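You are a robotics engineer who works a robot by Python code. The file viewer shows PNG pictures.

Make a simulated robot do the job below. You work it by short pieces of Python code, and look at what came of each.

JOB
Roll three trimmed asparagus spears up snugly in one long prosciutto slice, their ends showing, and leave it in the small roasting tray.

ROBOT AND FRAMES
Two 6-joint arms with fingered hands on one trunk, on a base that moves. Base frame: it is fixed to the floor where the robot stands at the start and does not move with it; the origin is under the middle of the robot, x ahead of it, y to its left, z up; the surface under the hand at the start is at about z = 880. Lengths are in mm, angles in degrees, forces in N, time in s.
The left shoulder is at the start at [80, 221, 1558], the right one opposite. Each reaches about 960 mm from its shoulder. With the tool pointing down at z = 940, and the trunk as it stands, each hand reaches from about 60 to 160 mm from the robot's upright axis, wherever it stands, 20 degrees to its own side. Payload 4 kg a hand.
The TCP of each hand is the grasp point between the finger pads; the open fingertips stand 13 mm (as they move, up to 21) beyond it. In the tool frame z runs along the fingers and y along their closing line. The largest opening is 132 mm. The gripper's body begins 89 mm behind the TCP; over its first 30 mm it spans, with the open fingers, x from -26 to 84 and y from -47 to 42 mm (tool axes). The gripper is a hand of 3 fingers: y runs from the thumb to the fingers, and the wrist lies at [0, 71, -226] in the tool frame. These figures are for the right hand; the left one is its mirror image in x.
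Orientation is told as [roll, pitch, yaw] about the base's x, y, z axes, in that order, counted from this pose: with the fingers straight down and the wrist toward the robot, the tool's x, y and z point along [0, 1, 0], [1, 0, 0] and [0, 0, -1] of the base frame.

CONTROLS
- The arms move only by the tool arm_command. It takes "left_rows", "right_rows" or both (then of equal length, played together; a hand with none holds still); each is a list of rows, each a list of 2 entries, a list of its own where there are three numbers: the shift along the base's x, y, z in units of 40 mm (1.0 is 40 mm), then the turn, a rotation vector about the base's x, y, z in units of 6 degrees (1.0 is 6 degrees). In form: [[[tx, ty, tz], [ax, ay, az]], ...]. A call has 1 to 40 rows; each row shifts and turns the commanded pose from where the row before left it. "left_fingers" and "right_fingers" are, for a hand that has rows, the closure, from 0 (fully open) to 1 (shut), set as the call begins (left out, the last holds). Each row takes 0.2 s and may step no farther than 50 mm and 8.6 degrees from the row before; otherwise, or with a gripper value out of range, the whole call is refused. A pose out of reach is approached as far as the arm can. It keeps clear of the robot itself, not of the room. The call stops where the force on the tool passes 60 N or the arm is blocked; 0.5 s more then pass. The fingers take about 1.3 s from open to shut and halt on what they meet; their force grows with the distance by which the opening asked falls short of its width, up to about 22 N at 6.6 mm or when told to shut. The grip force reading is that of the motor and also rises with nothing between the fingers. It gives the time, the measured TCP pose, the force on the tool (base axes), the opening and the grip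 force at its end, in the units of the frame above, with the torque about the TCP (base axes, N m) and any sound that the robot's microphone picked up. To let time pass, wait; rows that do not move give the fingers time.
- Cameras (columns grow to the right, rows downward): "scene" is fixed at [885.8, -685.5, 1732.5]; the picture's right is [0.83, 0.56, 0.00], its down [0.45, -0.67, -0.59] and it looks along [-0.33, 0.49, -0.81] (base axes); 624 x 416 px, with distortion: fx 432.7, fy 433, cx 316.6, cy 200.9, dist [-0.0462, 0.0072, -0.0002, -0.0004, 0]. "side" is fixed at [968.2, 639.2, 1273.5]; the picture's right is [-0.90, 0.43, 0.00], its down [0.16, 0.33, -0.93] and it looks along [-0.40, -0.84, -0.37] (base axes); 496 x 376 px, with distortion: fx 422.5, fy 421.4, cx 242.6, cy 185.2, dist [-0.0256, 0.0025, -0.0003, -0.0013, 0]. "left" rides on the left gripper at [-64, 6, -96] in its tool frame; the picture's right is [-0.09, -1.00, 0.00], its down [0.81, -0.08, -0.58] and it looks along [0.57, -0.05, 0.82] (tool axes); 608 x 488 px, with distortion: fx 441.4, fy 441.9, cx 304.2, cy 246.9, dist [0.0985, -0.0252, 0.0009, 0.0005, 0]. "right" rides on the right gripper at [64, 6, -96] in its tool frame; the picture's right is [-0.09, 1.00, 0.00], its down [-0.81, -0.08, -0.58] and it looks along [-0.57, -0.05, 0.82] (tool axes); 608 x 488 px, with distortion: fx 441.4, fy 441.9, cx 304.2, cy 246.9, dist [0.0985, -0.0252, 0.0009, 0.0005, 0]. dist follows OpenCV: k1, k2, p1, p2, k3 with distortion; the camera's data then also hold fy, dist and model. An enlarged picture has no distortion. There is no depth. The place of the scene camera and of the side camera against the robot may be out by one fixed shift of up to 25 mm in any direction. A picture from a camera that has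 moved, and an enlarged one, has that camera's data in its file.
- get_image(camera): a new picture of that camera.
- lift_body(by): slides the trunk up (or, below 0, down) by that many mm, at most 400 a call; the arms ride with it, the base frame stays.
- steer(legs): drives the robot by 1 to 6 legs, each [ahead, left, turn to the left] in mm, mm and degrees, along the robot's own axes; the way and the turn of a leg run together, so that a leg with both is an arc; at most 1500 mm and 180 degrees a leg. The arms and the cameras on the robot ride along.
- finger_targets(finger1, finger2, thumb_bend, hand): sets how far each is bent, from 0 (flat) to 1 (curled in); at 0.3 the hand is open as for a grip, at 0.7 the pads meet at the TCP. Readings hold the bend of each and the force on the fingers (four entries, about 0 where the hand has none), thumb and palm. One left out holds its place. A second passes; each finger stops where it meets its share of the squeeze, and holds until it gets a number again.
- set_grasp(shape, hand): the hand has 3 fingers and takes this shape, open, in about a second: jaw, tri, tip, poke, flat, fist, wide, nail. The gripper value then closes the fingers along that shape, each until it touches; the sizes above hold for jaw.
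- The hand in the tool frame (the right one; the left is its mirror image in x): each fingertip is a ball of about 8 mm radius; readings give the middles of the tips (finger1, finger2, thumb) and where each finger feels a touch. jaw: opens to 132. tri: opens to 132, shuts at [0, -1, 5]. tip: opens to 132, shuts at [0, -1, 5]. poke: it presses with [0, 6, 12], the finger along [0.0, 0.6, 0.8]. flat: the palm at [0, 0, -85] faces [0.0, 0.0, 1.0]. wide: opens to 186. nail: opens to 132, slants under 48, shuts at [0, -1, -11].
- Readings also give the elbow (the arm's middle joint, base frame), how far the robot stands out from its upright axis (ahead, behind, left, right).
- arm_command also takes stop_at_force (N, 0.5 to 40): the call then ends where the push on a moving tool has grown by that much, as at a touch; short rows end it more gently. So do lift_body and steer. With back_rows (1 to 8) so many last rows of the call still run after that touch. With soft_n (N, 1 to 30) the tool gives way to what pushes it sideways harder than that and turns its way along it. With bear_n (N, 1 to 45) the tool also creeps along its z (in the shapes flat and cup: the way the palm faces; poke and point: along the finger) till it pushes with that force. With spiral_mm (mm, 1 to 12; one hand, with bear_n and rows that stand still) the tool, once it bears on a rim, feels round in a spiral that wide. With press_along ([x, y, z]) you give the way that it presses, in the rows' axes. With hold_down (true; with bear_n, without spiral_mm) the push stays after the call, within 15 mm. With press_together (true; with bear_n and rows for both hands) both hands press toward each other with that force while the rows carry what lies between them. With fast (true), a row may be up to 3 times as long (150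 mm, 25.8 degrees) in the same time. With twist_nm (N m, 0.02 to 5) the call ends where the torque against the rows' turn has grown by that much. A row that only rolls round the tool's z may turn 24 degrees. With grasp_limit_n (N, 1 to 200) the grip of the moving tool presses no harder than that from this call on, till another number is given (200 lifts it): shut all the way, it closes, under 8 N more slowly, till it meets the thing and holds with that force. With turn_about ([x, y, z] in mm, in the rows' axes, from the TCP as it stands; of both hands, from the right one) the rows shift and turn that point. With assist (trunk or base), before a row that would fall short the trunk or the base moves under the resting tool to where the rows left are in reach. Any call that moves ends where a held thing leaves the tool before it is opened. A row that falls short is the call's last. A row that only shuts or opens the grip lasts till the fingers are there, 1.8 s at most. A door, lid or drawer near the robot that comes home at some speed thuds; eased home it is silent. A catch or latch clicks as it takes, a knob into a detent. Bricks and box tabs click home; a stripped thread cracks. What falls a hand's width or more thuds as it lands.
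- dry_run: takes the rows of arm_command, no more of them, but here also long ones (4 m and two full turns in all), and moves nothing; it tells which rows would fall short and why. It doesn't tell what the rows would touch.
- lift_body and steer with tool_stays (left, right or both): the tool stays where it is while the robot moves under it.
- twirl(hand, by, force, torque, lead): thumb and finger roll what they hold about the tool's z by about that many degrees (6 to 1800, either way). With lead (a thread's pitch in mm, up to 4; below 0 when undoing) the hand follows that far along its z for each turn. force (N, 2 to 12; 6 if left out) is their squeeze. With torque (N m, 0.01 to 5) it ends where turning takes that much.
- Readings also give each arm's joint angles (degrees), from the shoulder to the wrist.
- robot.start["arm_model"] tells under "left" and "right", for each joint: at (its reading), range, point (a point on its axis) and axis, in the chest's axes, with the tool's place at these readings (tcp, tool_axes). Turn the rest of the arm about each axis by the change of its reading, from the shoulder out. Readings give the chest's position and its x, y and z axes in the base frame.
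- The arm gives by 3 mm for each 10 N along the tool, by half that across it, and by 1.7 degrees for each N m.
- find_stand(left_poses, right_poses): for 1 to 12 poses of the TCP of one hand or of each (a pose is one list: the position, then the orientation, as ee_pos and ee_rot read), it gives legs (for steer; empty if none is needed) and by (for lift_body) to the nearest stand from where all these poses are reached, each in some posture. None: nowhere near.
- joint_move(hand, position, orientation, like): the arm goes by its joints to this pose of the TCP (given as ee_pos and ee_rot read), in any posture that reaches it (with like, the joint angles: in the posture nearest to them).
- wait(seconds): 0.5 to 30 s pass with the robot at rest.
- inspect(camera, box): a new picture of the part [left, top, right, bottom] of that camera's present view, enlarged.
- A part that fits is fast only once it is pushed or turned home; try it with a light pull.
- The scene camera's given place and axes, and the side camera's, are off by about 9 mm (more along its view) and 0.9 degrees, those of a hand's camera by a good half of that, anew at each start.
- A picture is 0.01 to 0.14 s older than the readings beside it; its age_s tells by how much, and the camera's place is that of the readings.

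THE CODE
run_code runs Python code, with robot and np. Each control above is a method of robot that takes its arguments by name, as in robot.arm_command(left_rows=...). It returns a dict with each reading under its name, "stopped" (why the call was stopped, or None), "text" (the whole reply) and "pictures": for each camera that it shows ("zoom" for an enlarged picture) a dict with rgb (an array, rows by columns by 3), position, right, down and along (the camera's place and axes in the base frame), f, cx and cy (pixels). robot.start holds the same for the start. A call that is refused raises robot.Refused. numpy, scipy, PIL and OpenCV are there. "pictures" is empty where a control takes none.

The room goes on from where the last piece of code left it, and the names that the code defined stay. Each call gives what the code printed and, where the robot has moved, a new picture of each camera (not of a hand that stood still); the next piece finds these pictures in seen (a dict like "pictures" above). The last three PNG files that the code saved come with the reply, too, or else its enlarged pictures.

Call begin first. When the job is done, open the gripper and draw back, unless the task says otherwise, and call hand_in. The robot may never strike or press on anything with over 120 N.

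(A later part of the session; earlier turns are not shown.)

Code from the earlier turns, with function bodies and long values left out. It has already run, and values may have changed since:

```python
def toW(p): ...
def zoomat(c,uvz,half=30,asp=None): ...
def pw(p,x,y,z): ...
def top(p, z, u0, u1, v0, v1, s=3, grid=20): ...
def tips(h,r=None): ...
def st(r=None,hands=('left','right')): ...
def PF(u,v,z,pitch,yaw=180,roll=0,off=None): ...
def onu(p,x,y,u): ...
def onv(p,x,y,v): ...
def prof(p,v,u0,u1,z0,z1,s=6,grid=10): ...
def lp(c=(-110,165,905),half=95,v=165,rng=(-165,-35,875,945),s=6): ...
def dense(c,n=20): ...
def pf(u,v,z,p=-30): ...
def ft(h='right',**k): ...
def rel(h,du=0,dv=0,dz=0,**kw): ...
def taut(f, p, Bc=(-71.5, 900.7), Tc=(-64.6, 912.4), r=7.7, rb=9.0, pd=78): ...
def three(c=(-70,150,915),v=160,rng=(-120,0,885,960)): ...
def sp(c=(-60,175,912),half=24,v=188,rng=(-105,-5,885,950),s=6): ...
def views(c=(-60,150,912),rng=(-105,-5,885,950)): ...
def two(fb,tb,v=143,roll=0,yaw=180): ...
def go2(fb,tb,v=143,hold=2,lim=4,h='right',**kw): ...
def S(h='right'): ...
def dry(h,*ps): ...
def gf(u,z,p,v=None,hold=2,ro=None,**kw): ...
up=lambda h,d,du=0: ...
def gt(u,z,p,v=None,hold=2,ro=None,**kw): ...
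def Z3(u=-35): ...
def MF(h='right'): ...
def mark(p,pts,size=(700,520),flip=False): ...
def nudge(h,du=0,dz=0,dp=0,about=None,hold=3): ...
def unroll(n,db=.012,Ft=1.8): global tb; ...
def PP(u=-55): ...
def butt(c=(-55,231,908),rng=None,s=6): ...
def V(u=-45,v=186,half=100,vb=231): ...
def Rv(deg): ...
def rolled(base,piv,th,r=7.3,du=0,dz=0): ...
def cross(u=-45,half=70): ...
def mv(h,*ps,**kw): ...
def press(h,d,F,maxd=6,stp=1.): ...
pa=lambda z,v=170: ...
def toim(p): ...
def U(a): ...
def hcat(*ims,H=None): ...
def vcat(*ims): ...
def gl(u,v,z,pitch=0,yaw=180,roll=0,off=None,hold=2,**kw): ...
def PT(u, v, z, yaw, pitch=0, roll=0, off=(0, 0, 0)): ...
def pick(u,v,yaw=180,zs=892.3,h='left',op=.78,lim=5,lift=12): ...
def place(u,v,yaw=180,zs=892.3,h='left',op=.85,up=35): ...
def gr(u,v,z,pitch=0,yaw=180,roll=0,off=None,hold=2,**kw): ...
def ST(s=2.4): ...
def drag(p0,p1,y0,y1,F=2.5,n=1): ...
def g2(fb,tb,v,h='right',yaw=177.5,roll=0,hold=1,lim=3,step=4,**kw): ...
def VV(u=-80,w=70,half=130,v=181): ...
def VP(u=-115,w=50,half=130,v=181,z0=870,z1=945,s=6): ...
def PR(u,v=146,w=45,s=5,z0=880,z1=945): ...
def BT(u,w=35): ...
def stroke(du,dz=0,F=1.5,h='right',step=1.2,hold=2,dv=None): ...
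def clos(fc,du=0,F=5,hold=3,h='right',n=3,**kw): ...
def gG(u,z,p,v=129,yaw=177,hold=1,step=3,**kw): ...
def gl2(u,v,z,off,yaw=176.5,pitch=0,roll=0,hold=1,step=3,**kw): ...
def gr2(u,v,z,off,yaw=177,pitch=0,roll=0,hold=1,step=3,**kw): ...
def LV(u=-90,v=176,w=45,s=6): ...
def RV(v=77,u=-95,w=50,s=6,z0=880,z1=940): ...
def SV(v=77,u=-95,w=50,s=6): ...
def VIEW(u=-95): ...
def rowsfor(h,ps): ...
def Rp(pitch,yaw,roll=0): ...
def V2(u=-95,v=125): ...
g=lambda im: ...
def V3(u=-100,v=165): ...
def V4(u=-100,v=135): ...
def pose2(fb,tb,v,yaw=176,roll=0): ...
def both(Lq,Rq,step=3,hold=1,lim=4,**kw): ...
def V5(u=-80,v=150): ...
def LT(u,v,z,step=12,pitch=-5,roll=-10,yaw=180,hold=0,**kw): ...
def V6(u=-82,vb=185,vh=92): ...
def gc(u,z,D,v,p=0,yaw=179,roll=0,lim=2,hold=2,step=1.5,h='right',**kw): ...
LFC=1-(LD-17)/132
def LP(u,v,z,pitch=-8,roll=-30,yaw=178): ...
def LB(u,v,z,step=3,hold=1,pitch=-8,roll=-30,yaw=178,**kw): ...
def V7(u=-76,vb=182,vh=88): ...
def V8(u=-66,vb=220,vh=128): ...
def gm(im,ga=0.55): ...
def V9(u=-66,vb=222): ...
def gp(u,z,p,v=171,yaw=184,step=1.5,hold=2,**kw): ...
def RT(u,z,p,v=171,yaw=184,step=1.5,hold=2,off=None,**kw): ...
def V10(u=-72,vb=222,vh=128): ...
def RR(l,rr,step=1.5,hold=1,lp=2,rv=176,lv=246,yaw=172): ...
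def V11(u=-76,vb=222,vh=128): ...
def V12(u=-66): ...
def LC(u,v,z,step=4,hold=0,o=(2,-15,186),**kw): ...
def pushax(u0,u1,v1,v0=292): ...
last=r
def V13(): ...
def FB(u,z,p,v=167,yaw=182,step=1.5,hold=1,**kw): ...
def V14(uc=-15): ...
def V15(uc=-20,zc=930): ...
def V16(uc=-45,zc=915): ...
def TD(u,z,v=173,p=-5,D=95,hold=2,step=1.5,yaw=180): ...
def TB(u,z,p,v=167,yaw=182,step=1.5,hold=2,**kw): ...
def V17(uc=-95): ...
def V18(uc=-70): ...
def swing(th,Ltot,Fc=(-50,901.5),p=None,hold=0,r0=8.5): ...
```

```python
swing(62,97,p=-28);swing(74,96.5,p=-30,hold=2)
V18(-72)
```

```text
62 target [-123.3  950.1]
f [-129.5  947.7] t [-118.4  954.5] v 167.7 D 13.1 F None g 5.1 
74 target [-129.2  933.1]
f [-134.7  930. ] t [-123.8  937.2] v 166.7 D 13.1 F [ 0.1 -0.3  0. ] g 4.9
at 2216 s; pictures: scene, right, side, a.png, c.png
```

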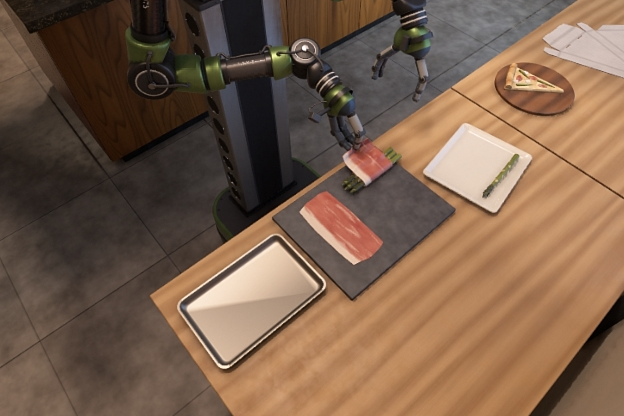

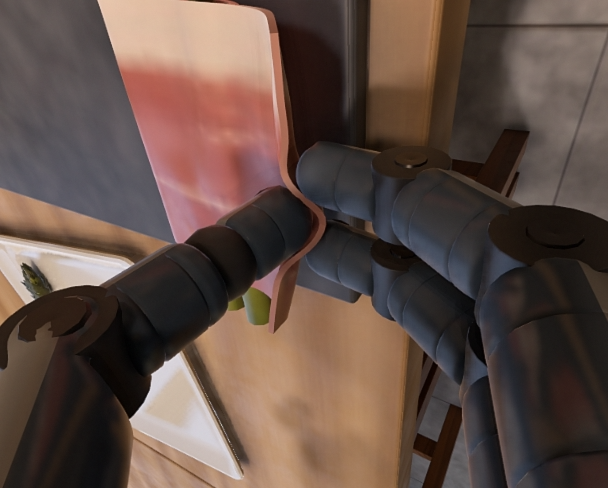

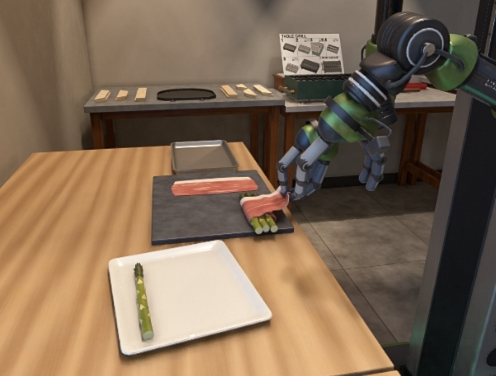

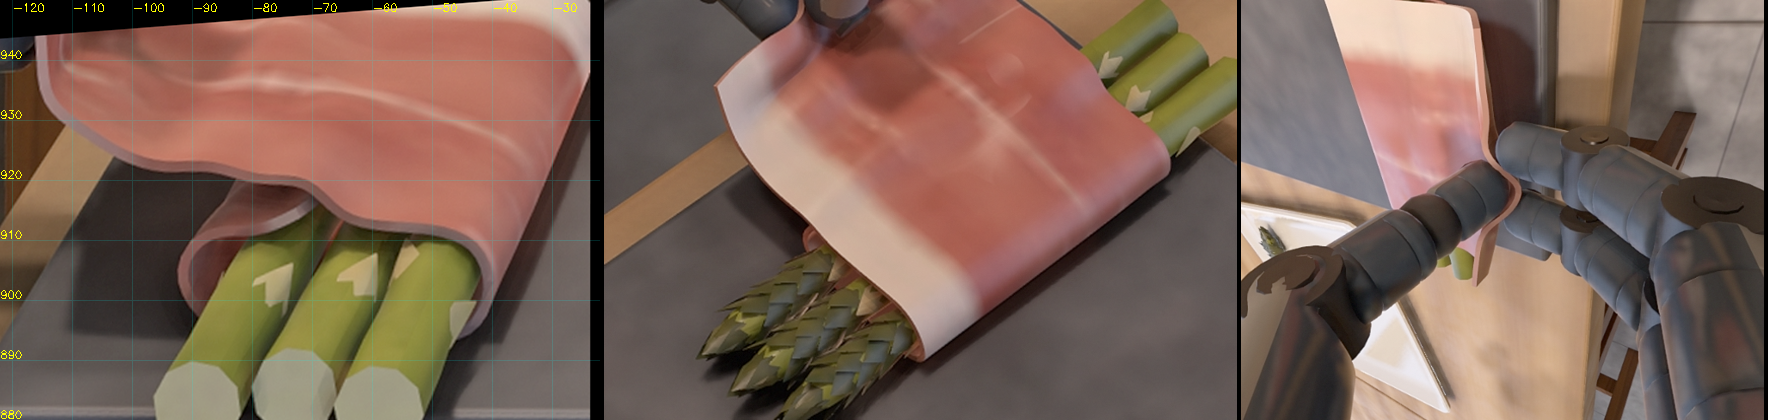

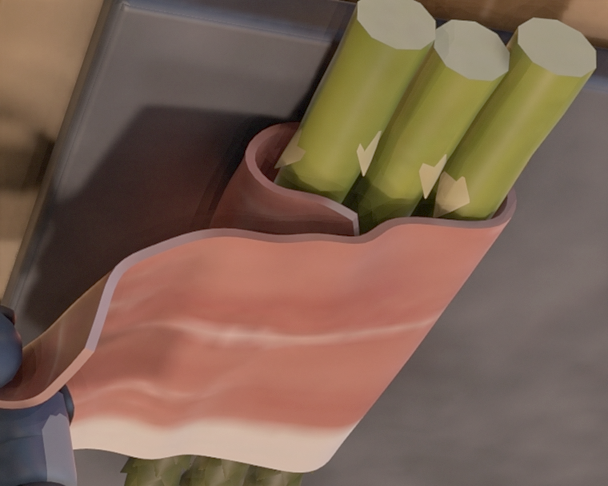

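```python
r=gp(-127.5,917,-28,v=166,yaw=182,step=1.5,hold=0)
r=gp(-124.5,905,-24,v=166,yaw=182,step=1.5,hold=2)
V18(-82)
```

```text
f [-135.9  915.5] t [-124.7  923.5] v 166.6 D 13.8 F None g 5.0 
f [-133.6  902.6] t [-121.5  909.3] v 167.1 D 13.9 F [ 0.3  0.3 -0.2] g 4.9
at 2223 s; pictures: scene, right, side, a.png, c.png
```

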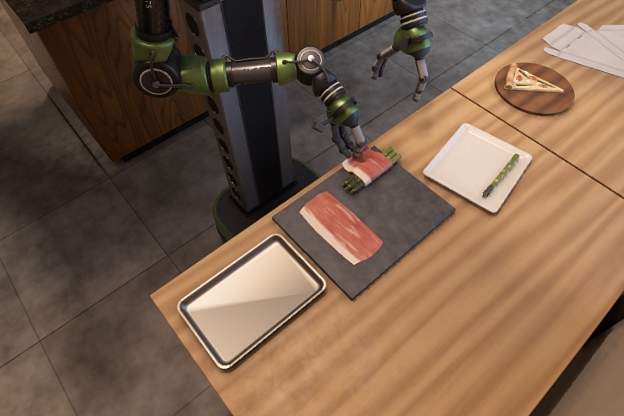

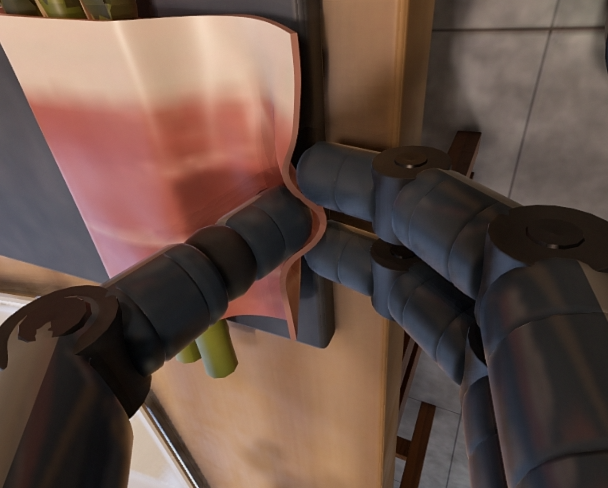

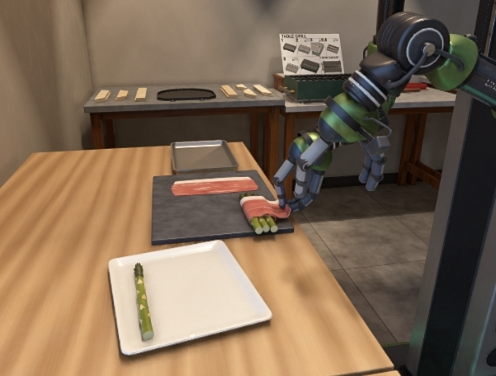

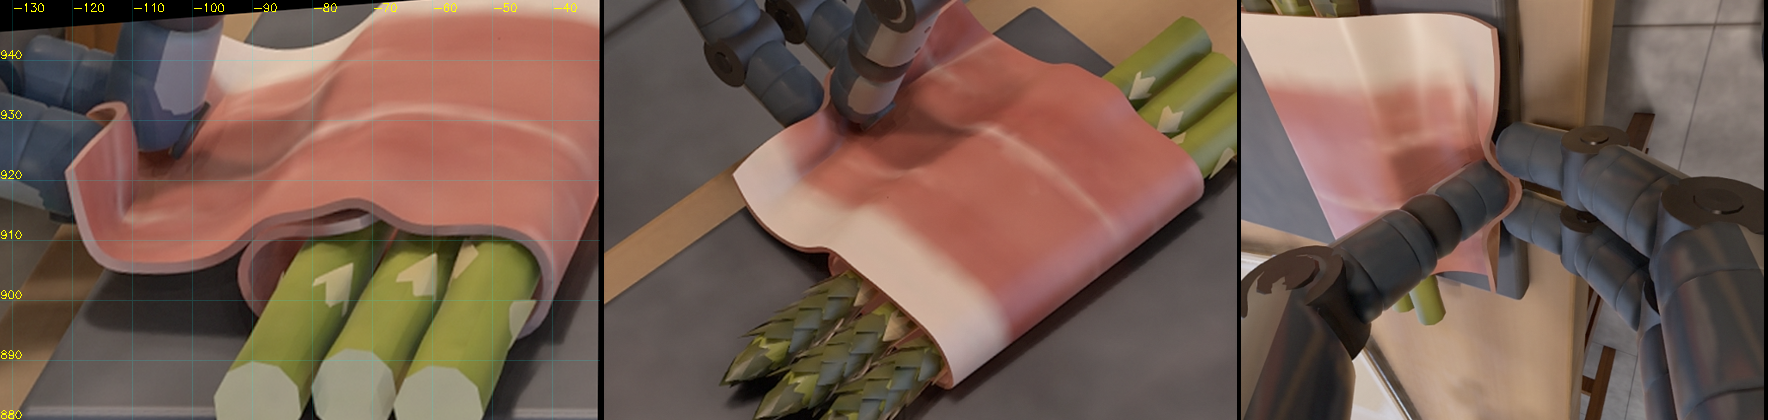

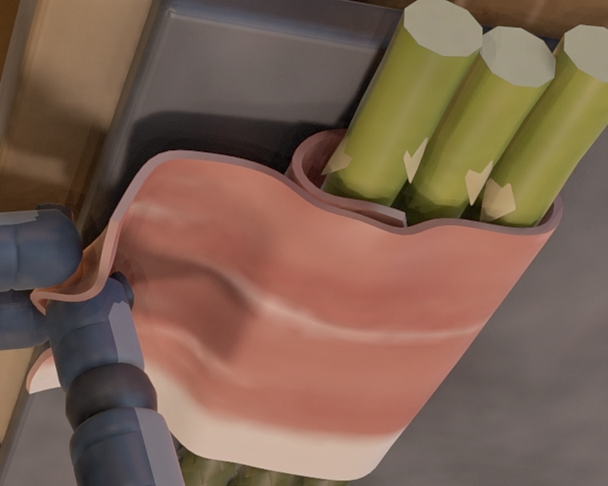

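```python
print(LFC, last['left_fingertips'])
for o in [(-8,-30,178),(-8,-30,165),(-5,-25,160),(0,-25,165),(0,-20,160),(0,-20,170)]:
    ps=[LP(-75,260,975,*o),LP(-68,204,945,*o),LP(-68,204,921,*o)]
    try:
        d=robot.dry_run(left_rows=rowsfor('left',ps))
        p_,R_=ps[-1]
        ft=[toW(p_+R_@np.array(t)).round(0) for t in last['left_fingertips']]
        print(o,d['text'][-260:].replace('\n',' | '),ft)
    except Exception as e: print(o,'ERR',e)
```

```text
0.21969696969696972 [[-11.7, 60.3, 5.1], [12.1, 58.3, 5.3], [0.0, -59.9, 5.4]]
(-8, -30, 178) every row is in reach | left fingertips at the last pose, as now bent (base frame): [[487.0, 29.0, 900.0], [482.0, 9.0, 912.0], [600.0, -8.0, 921.0]] [array([-187.,  209.,  900.]), array([-186.,  189.,  912.]), array([-68., 203., 920.])]
(-8, -30, 165)  degrees; another posture of the arm reaches the last pose; with assist the robot looks for a place from which the rows are in reach) | left fingertips at the last pose, as now bent (base frame): [[498.0, 54.0, 900.0], [489.0, 35.0, 912.0], [600.0, -7.0, 921.0]] [array([-183.,  236.,  900.]), array([-186.,  216.,  912.]), array([-69., 203., 920.])]
(-5, -25, 160)  degrees; another posture of the arm reaches the last pose; with assist the robot looks for a place from which the rows are in reach) | left fingertips at the last pose, as now bent (base frame): [[506.0, 66.0, 906.0], [494.0, 48.0, 916.0], [600.0, -7.0, 921.0]] [array([-179.,  251.,  906.]), array([-185.,  230.,  916.]), array([-69., 204., 920.])]
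(0, -25, 165)  degrees; another posture of the arm reaches the last pose; with assist the robot looks for a place from which the rows are in reach) | left fingertips at the last pose, as now bent (base frame): [[502.0, 62.0, 915.0], [492.0, 43.0, 926.0], [600.0, -7.0, 921.0]] [array([-182.,  245.,  915.]), array([-186.,  224.,  925.]), array([-69., 204., 920.])]
(0, -20, 160)  degrees; another posture of the arm reaches the last pose; with assist the robot looks for a place from which the rows are in reach) | left fingertips at the last pose, as now bent (base frame): [[509.0, 71.0, 916.0], [496.0, 52.0, 925.0], [600.0, -7.0, 921.0]] [array([-178.,  255.,  916.]), array([-184.,  234.,  924.]), array([-69., 204., 920.])]
(0, -20, 170)  degrees; another posture of the arm reaches the last pose; with assist the robot looks for a place from which the rows are in reach) | left fingertips at the last pose, as now bent (base frame): [[496.0, 54.0, 916.0], [488.0, 33.0, 925.0], [600.0, -7.0, 921.0]] [array([-185.,  235.,  916.]), array([-187.,  213.,  924.]), array([-69., 204., 920.])]
at 2223 s; pictures: scene, side
```

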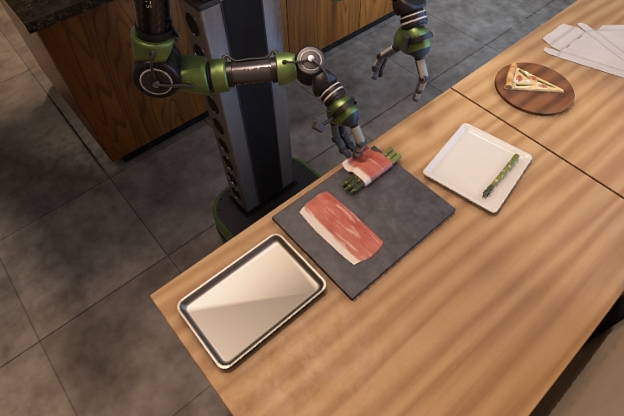

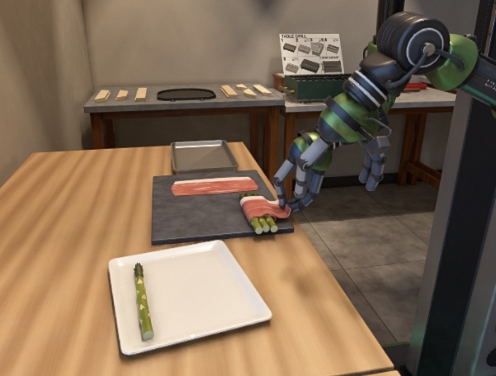

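```python
print(last['right_bend'])
b=last['right_bend']
r=robot.finger_targets(finger1=b[0]-0.07,finger2=b[1]-0.07,hand='right'); last.update(r)
print(r['right_bend'],r['right_fingertips'],tips('right').round(1))
r=gp(-126,918,-24,v=166,yaw=182,step=1.5,hold=0)
r=gp(-124,950,-15,v=166,yaw=182,step=4,hold=1)
V18(-82)
```

```text
[0.7, 0.71, 0.73]
[0.65, 0.66, 0.73] [[11.5, 16.1, 5.2], [-11.4, 14.6, 5.0], [-0.4, -5.2, 2.4]] [[-140.3  154.8  898. ]
 [-139.8  177.7  899. ]
 [-122.4  167.2  909.3]]
f [-145.1  911.1] t [-123.4  922.9] v 165.4 D 24.7 F None g 0.1 
f [-144.2  945.4] t [-121.   953.9] v 166.3 D 24.7 F None g 0.0
at 2229 s; pictures: scene, right, side, a.png, c.png
```

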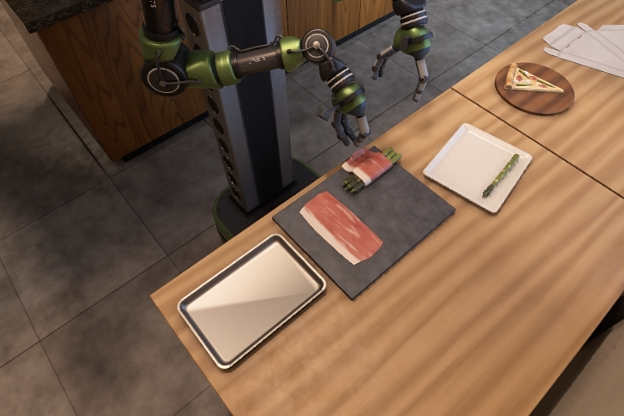

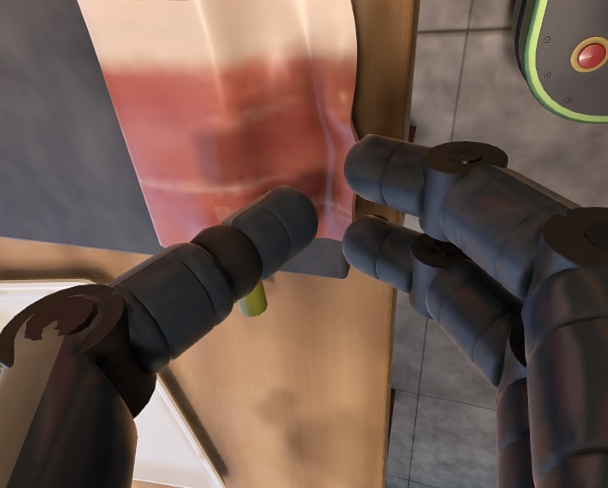

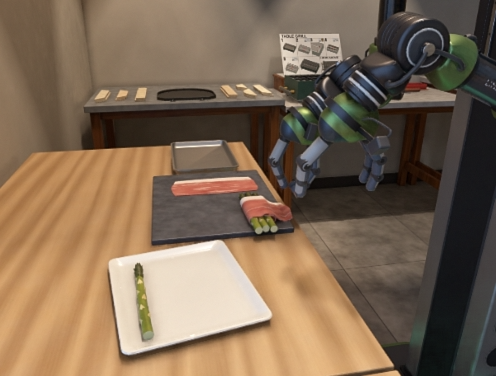

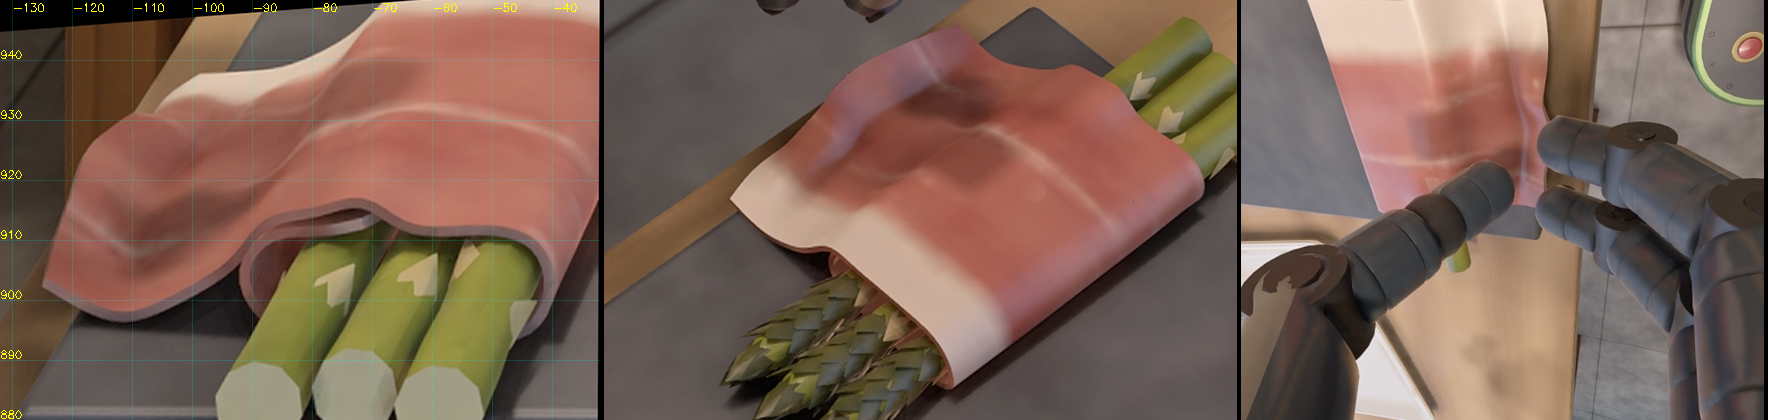

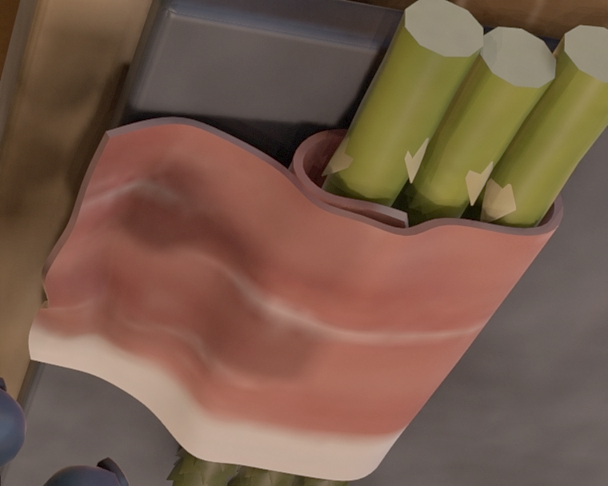

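```python
pa=zoomat('scene',(5,-250,885),95)
hcat(top(pa,881,-120,130,-420,-90,s=2.6,grid=20),top(pa,900,-120,130,-420,-90,s=2.6,grid=20),H=858).save('b.png')
ps_=zoomat('side',(5,-200,890),45)
hcat(prof(ps_,-117,-110,120,870,950,s=5),ps_['rgb'],H=400).save('a.png')
print({k:last[k] for k in last if 'chest' in k or 'base' in k or 'stands' in k or 'elbow' in k or 'joint' in k})
for u in (0,40,80,110,130):
  for yaw in (180,):
    ps=[PT(-66,170,960,180),PT(0,-100,970,180),PT(u,-250,950,yaw),PT(u,-250,905,yaw)]
    d=robot.dry_run(right_rows=rowsfor('right',ps))
    print(u,yaw,d['text'][:420].replace('\n',' | '))
```

```text
{'left_joint angles': [-0.8, -26.2, 0.0, 139.9, 7.7, -73.8, -167.4], 'left_elbow': [180.4, 301.2, 1133.2], 'right_joint angles': [-51.2, -16.5, 0.0, 119.1, -42.5, -66.2, -126.2], 'right_elbow': [134.7, -205.5, 1116.0], "right joints allow a turn about the tool's z of": [70.0, -30.0], 'stands out': [425.0, 290.0, 294.0, 352.0], 'chest position': [172.6, 71.6, 1488.0], 'chest axes': [[0.9658, -0.2593, -0.0007], [0.2593, 0.9658, -0.0002], [0.0007, 0.0, 1.0]]}
0 180 right hand would fall short: row 2, 3, 4 (row 2: joint 6 at its end (1 is at the shoulder); short by 93.0 mm and 0.0 degrees; another posture of the arm reaches the last pose; with assist the robot looks for a place from which the rows are in reach) | right fingertips at the last pose, as now bent (base frame): [[527.0, -470.0, 900.0], [536.0, -447.0, 900.0], [555.0, -465.0, 903.0]]
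40 180 right hand would fall short: row 2, 3, 4 (row 2: joint 6 at its end (1 is at the shoulder); short by 93.0 mm and 0.0 degrees; another posture of the arm reaches the last pose; with assist the robot looks for a place from which the rows are in reach) | right fingertips at the last pose, as now bent (base frame): [[566.0, -480.0, 900.0], [574.0, -457.0, 900.0], [593.0, -475.0, 903.0]]
80 180 right hand would fall short: row 2, 3, 4 (row 2: joint 6 at its end (1 is at the shoulder); short by 93.0 mm and 0.0 degrees; another posture of the arm reaches the last pose; with assist the robot looks for a place from which the rows are in reach) | right fingertips at the last pose, as now bent (base frame): [[605.0, -491.0, 900.0], [613.0, -468.0, 900.0], [632.0, -485.0, 903.0]]
110 180 right hand would fall short: row 2, 3, 4 (row 2: joint 6 at its end (1 is at the shoulder); short by 93.0 mm and 0.0 degrees; another posture of the arm reaches the last pose; with assist the robot looks for a place from which the rows are in reach) | right fingertips at the last pose, as now bent (base frame): [[634.0, -498.0, 900.0], [642.0, -476.0, 900.0], [661.0, -493.0, 903.0]]
130 180 right hand would fall short: row 2, 3, 4 (row 2: joint 6 at its end (1 is at the shoulder); short by 93.0 mm and 0.0 degrees; another posture of the arm reaches the last pose; with assist the robot looks for a place from which the rows are in reach) | right fingertips at the last pose, as now bent (base frame): [[653.0, -503.0, 900.0], [661.0, -481.0, 900.0], [680.0, -498.0, 903.0]]
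at 2229 s; pictures: scene, side, b.png, a.png
```

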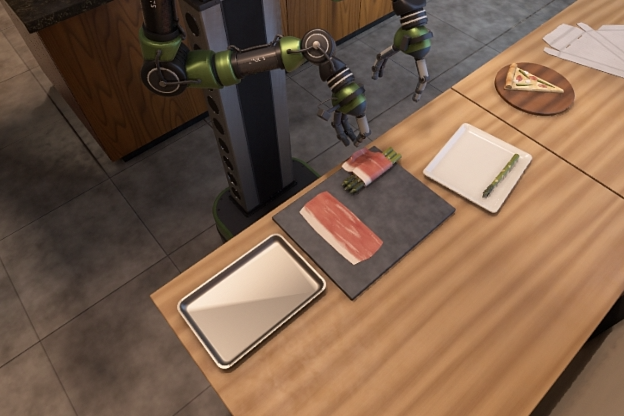

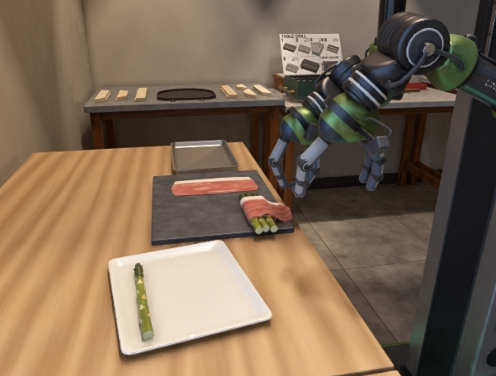

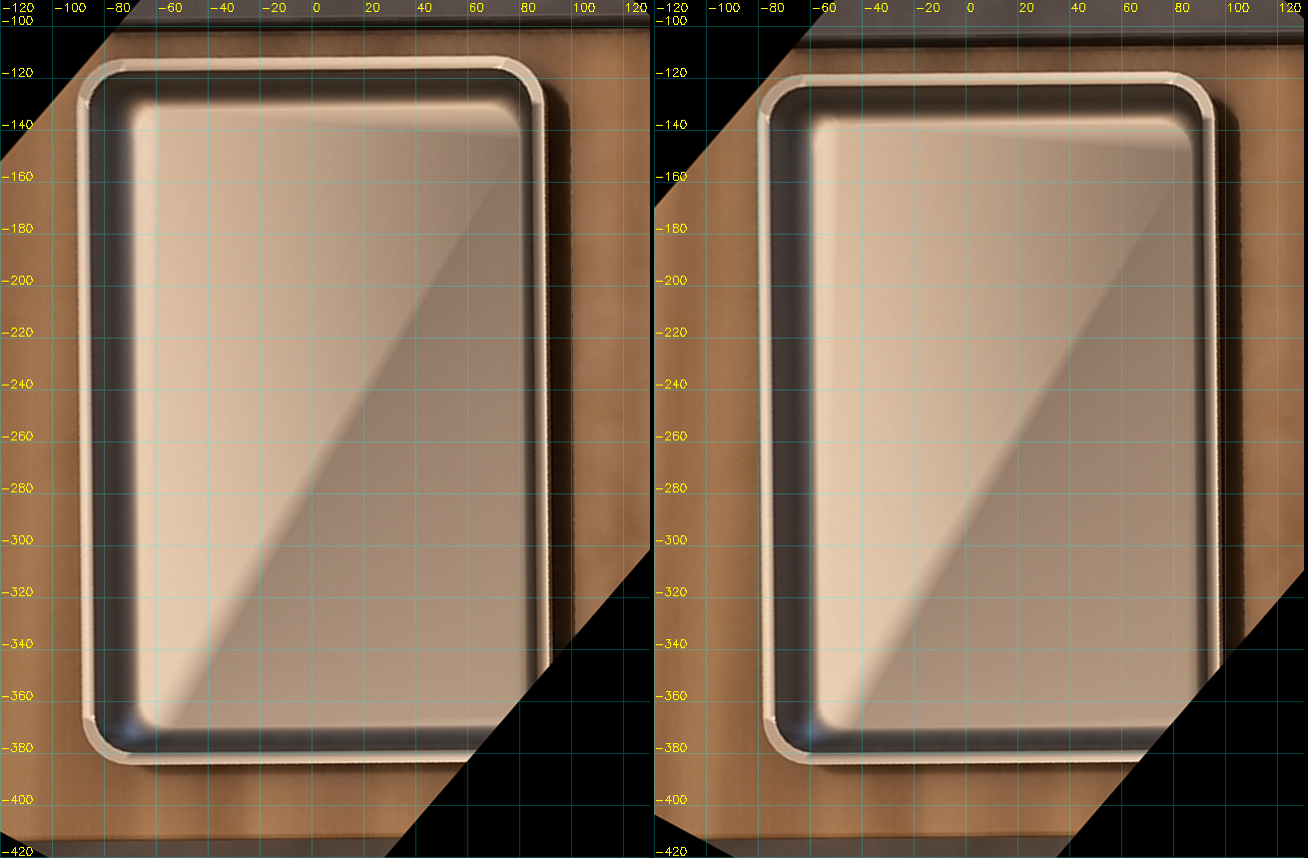

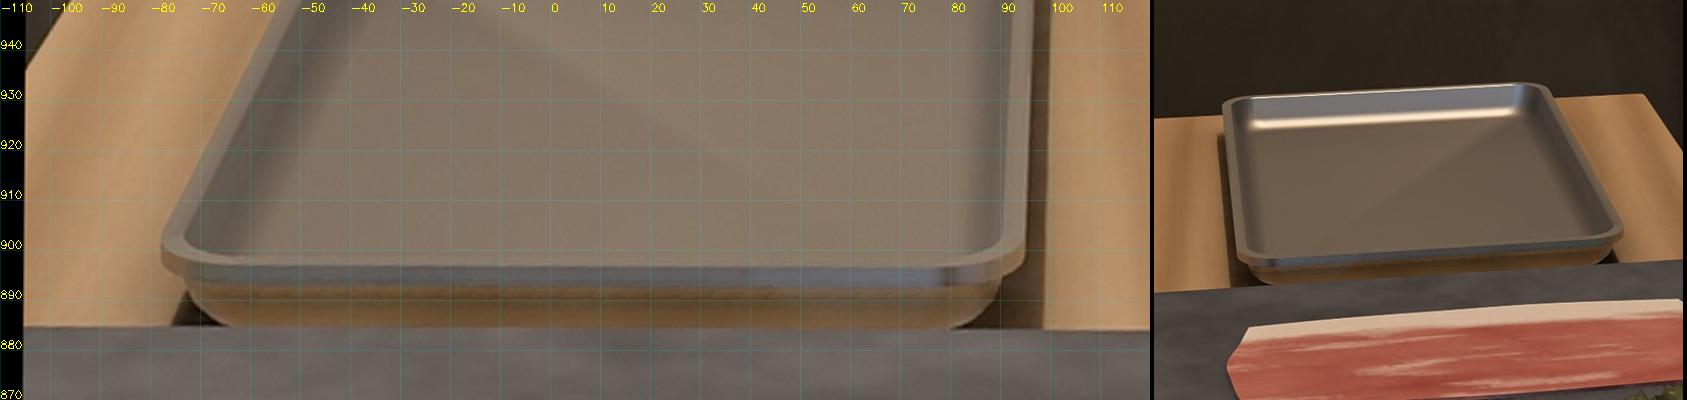

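```python
import re
for dz in (0,60,120,180):
  for (du,dv) in ((0,-250),(0,-330),(0,-420),(40,-330)):
    out=[]
    for u in (10,60,100,135):
        ps=[PT(-66,170,960-dz,180),PT(-66-du,-250-dv,960-dz,180),PT(u-du,-250-dv,950-dz,180),PT(u-du,-250-dv,895-dz,180)]
        d=robot.dry_run(right_rows=rowsfor('right',ps))
        t=d['text']
        m=re.search(r'row ([\d, ]+) \(row \d: ([^;]*); short by ([\d.]+)',t)
        out.append('ok' if 'every row' in t else (m.group(1),m.group(2)[:8],m.group(3)) if m else t[:60])
    print(dz,du,dv,out)
```

```text
0 0 -250 ['ok', 'ok', 'ok', 'ok']
0 0 -330 ['ok', 'ok', 'ok', 'ok']
0 0 -420 ['ok', 'ok', 'ok', 'ok']
0 40 -330 ['ok', 'ok', 'ok', 'ok']
60 0 -250 ['ok', 'ok', 'ok', 'ok']
60 0 -330 ['ok', 'ok', 'ok', 'ok']
60 0 -420 ['ok', 'ok', 'ok', 'ok']
60 40 -330 ['ok', 'ok', 'ok', 'ok']
120 0 -250 ['ok', 'ok', 'ok', 'ok']
120 0 -330 ['ok', 'ok', 'ok', 'ok']
120 0 -420 ['ok', 'ok', 'ok', 'ok']
120 40 -330 ['ok', 'ok', 'ok', 'ok']
180 0 -250 ['ok', 'ok', 'ok', ('4', 'the arm ', '16.0')]
180 0 -330 ['ok', 'ok', 'ok', ('4', 'the arm ', '29.0')]
180 0 -420 ['ok', 'ok', ('4', 'the arm ', '29.0'), ('3, 4', 'the arm ', '8.0')]
180 40 -330 ['ok', 'ok', 'ok', 'ok']
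at 2229 s; pictures: scene, side
```

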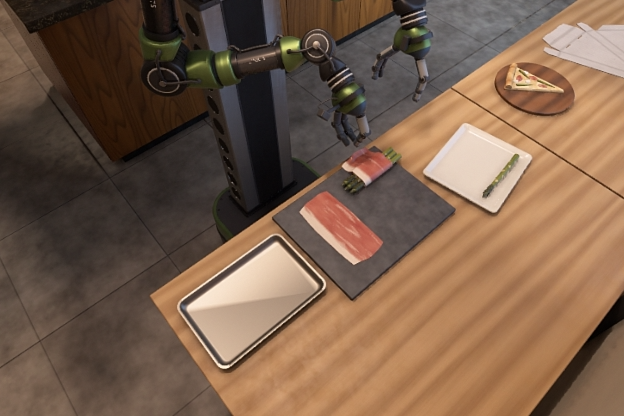

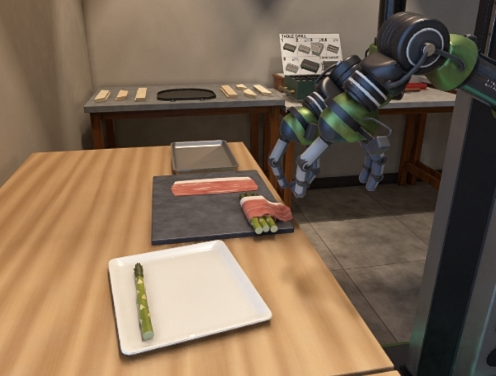

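```python
r=gp(-100,975,-5,v=166,yaw=182,step=5,hold=0)
r=robot.set_grasp(shape='jaw',hand='right'); last.update(r)
r=g2((-97,950),(-27,948),167,yaw=180,hold=3,lim=8,step=5)
r=g2((-97,924),(-27,922),167,yaw=180,hold=2,lim=8,step=3)
print(tips('right').round(1))
V18(-72)
V12(-72)
```

```text
f [-122.4  973.9] t [-98.1 978.1] v 165.8 D 24.7 F None g 0.0 
f [-97.7 950.3] t [-26.9 948.4] v 166.9 p 2 F [-0.   0.1 -0.2] ff [0. 0. 0.] 
f [-96.7 925. ] t [-25.9 923.1] v 168.2 p 2 F [-0.2 -0.   0. ] ff [0.1 0.  0. ] 
[[-97.1 156.1 925.2]
 [-96.2 180.8 924.9]
 [-25.9 168.2 923.1]]
at 2237 s; pictures: scene, right, side, c.png, b.png, a.png
```

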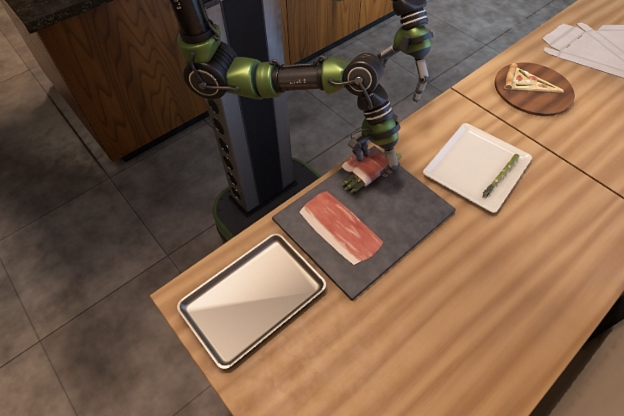

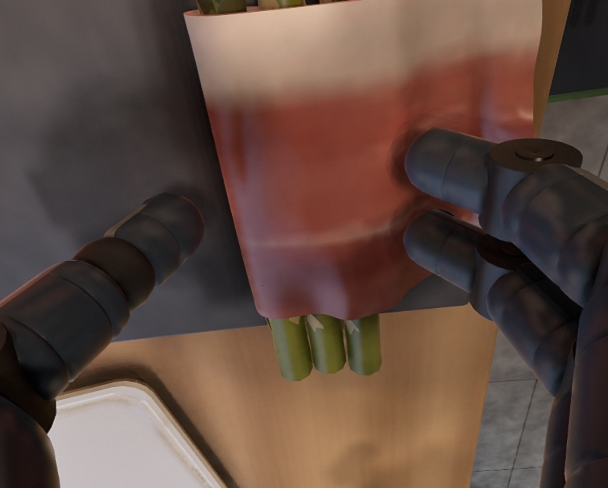

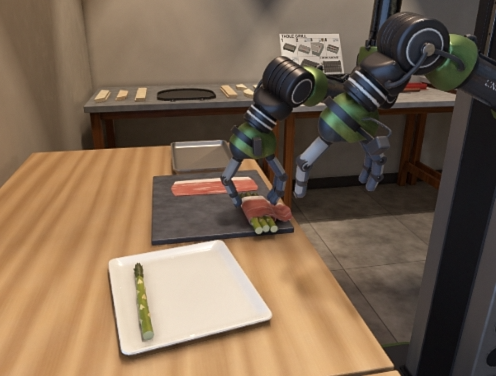

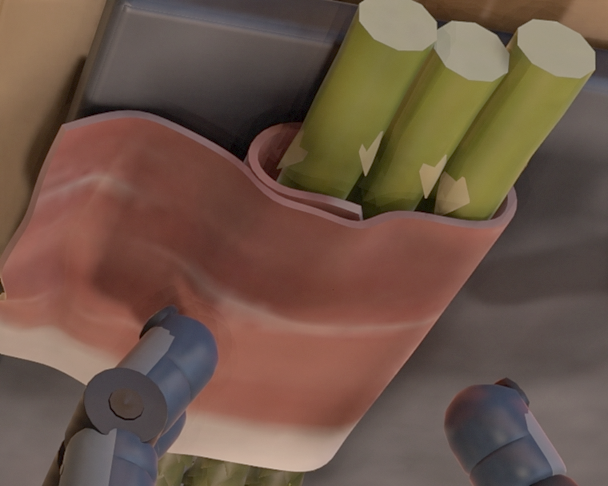

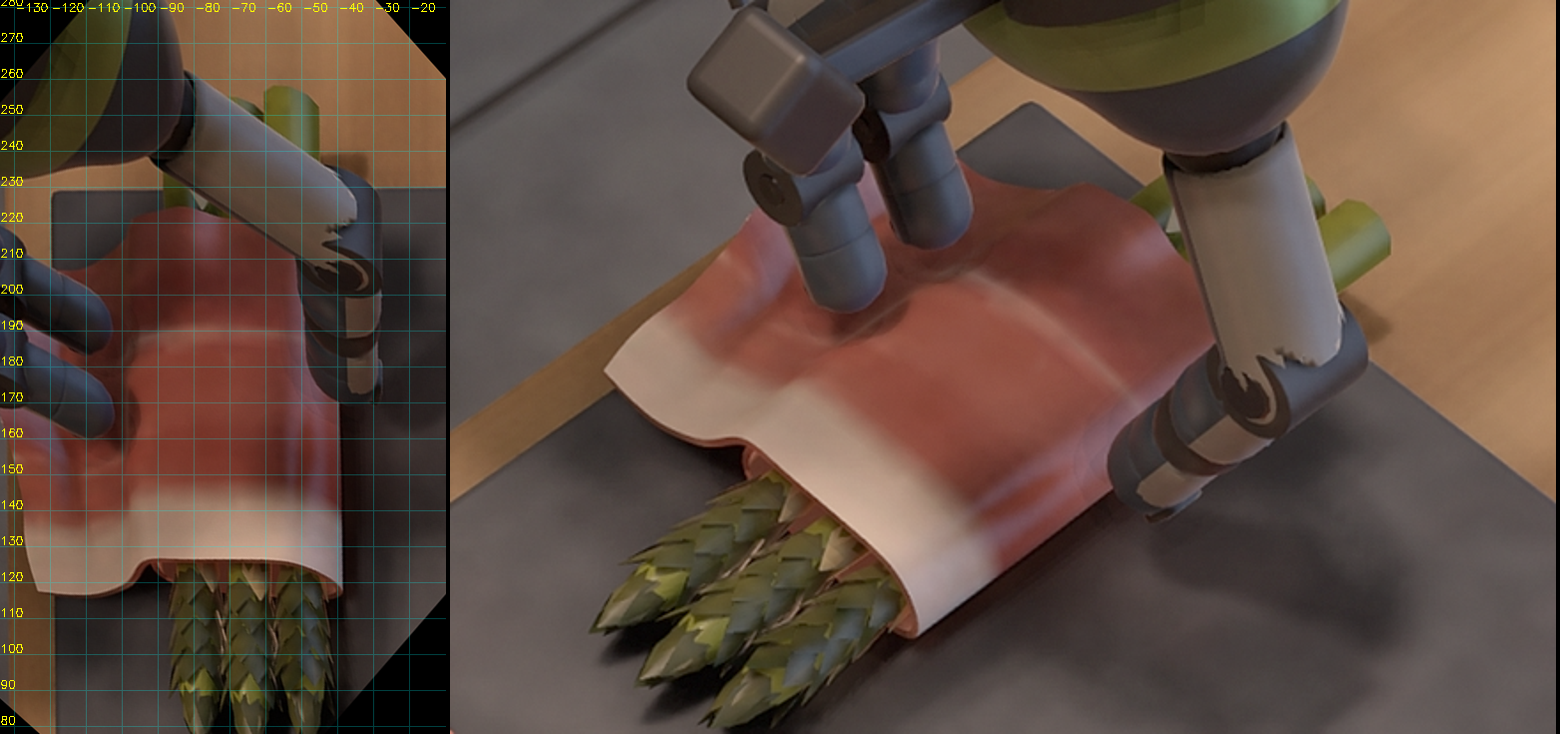

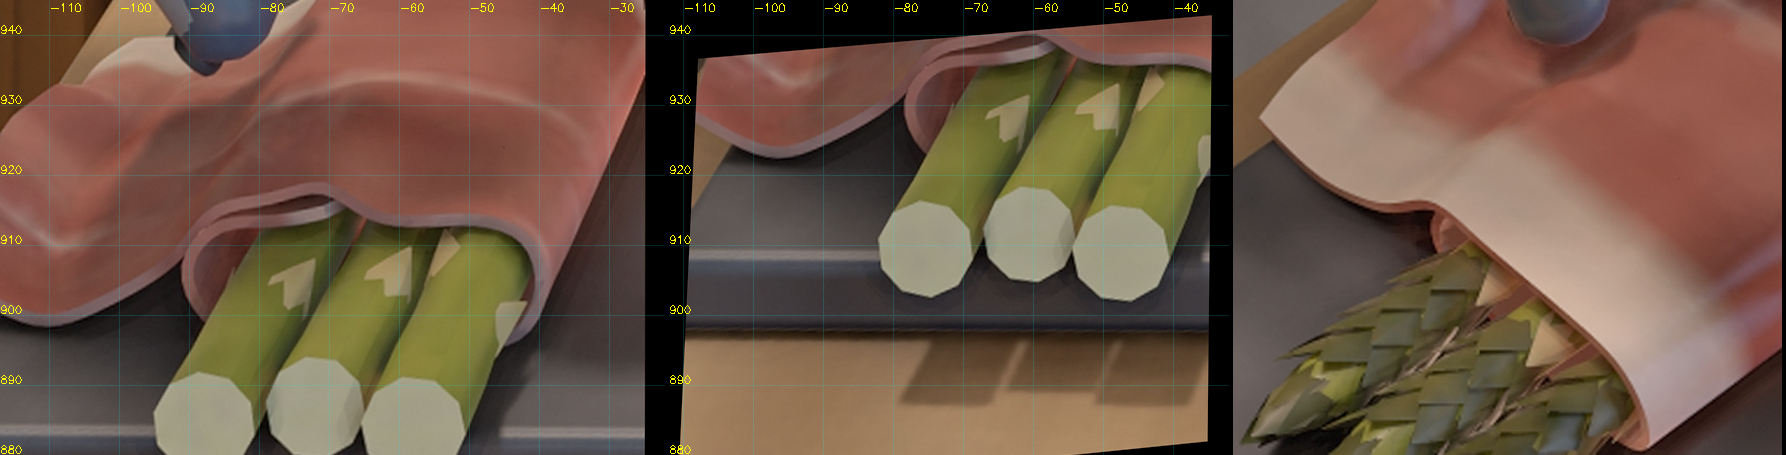

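```python
r=g2((-99,915),(-28,913),166.5,yaw=180,hold=1,lim=8,step=1.5)
r=g2((-99,909),(-28,907),166.5,yaw=180,hold=2,lim=8,step=1.2)
V18(-72)
```

```text
f [-97.8 916.6] t [-27.  914.7] v 166.9 p 2 F [ 1.2 -0.2 -0.9] ff [0.  0.  0.1] 
f [-96.9 910.4] t [-26.1 908.5] v 166.1 p 2 F [ 0.3 -0.1  0.2] ff [0.1 0.1 0.1]
at 2240 s; pictures: scene, right, side, a.png, c.png
```

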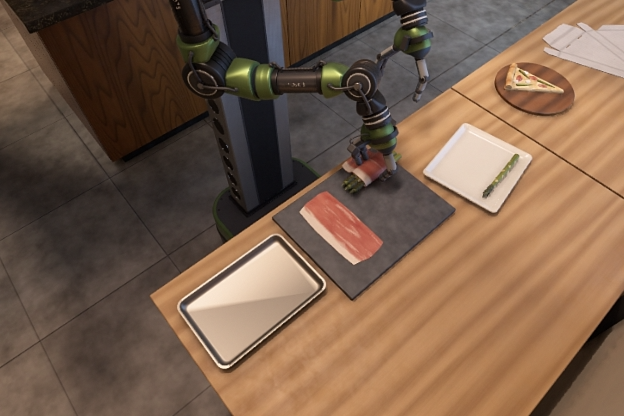

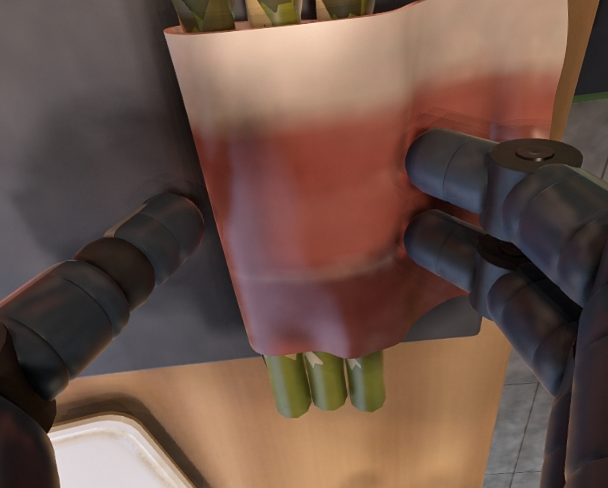

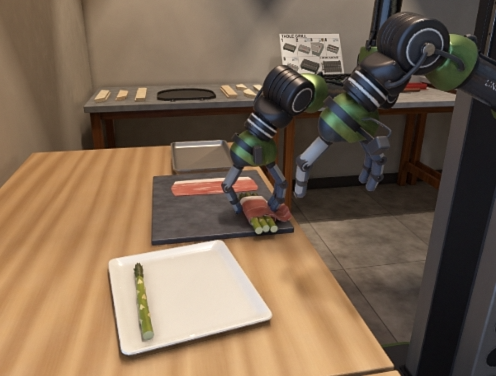

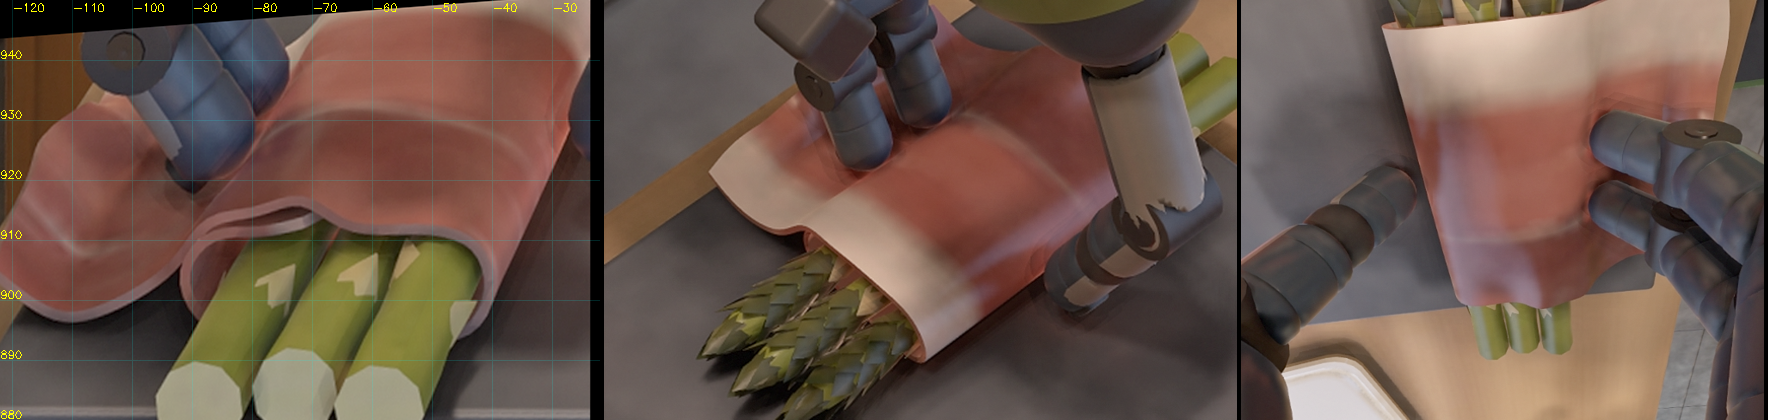

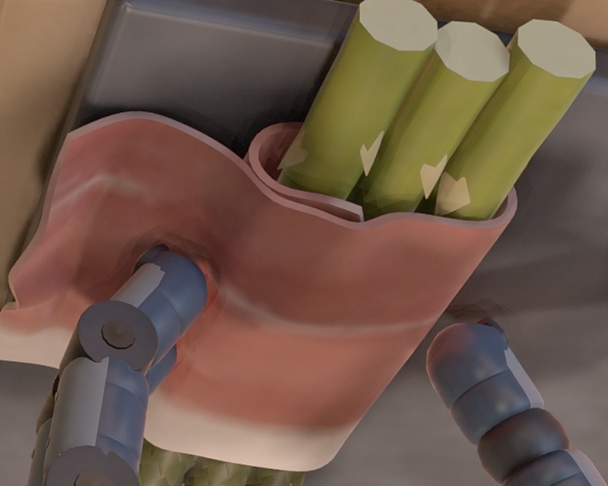

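```python
r=g2((-100,904.5),(-29,902.8),166.5,yaw=180,hold=2,lim=8,step=1.0)
print(last['right_bend'])
V18(-72)
```

```text
f [-99.8 904.8] t [-29.  903.6] v 166.4 p 1 F [-0.4 -0.2  0.2] ff [0. 0. 0.] 
[0.54, 0.54, 0.54]
at 2242 s; pictures: scene, right, side, a.png, c.png
```

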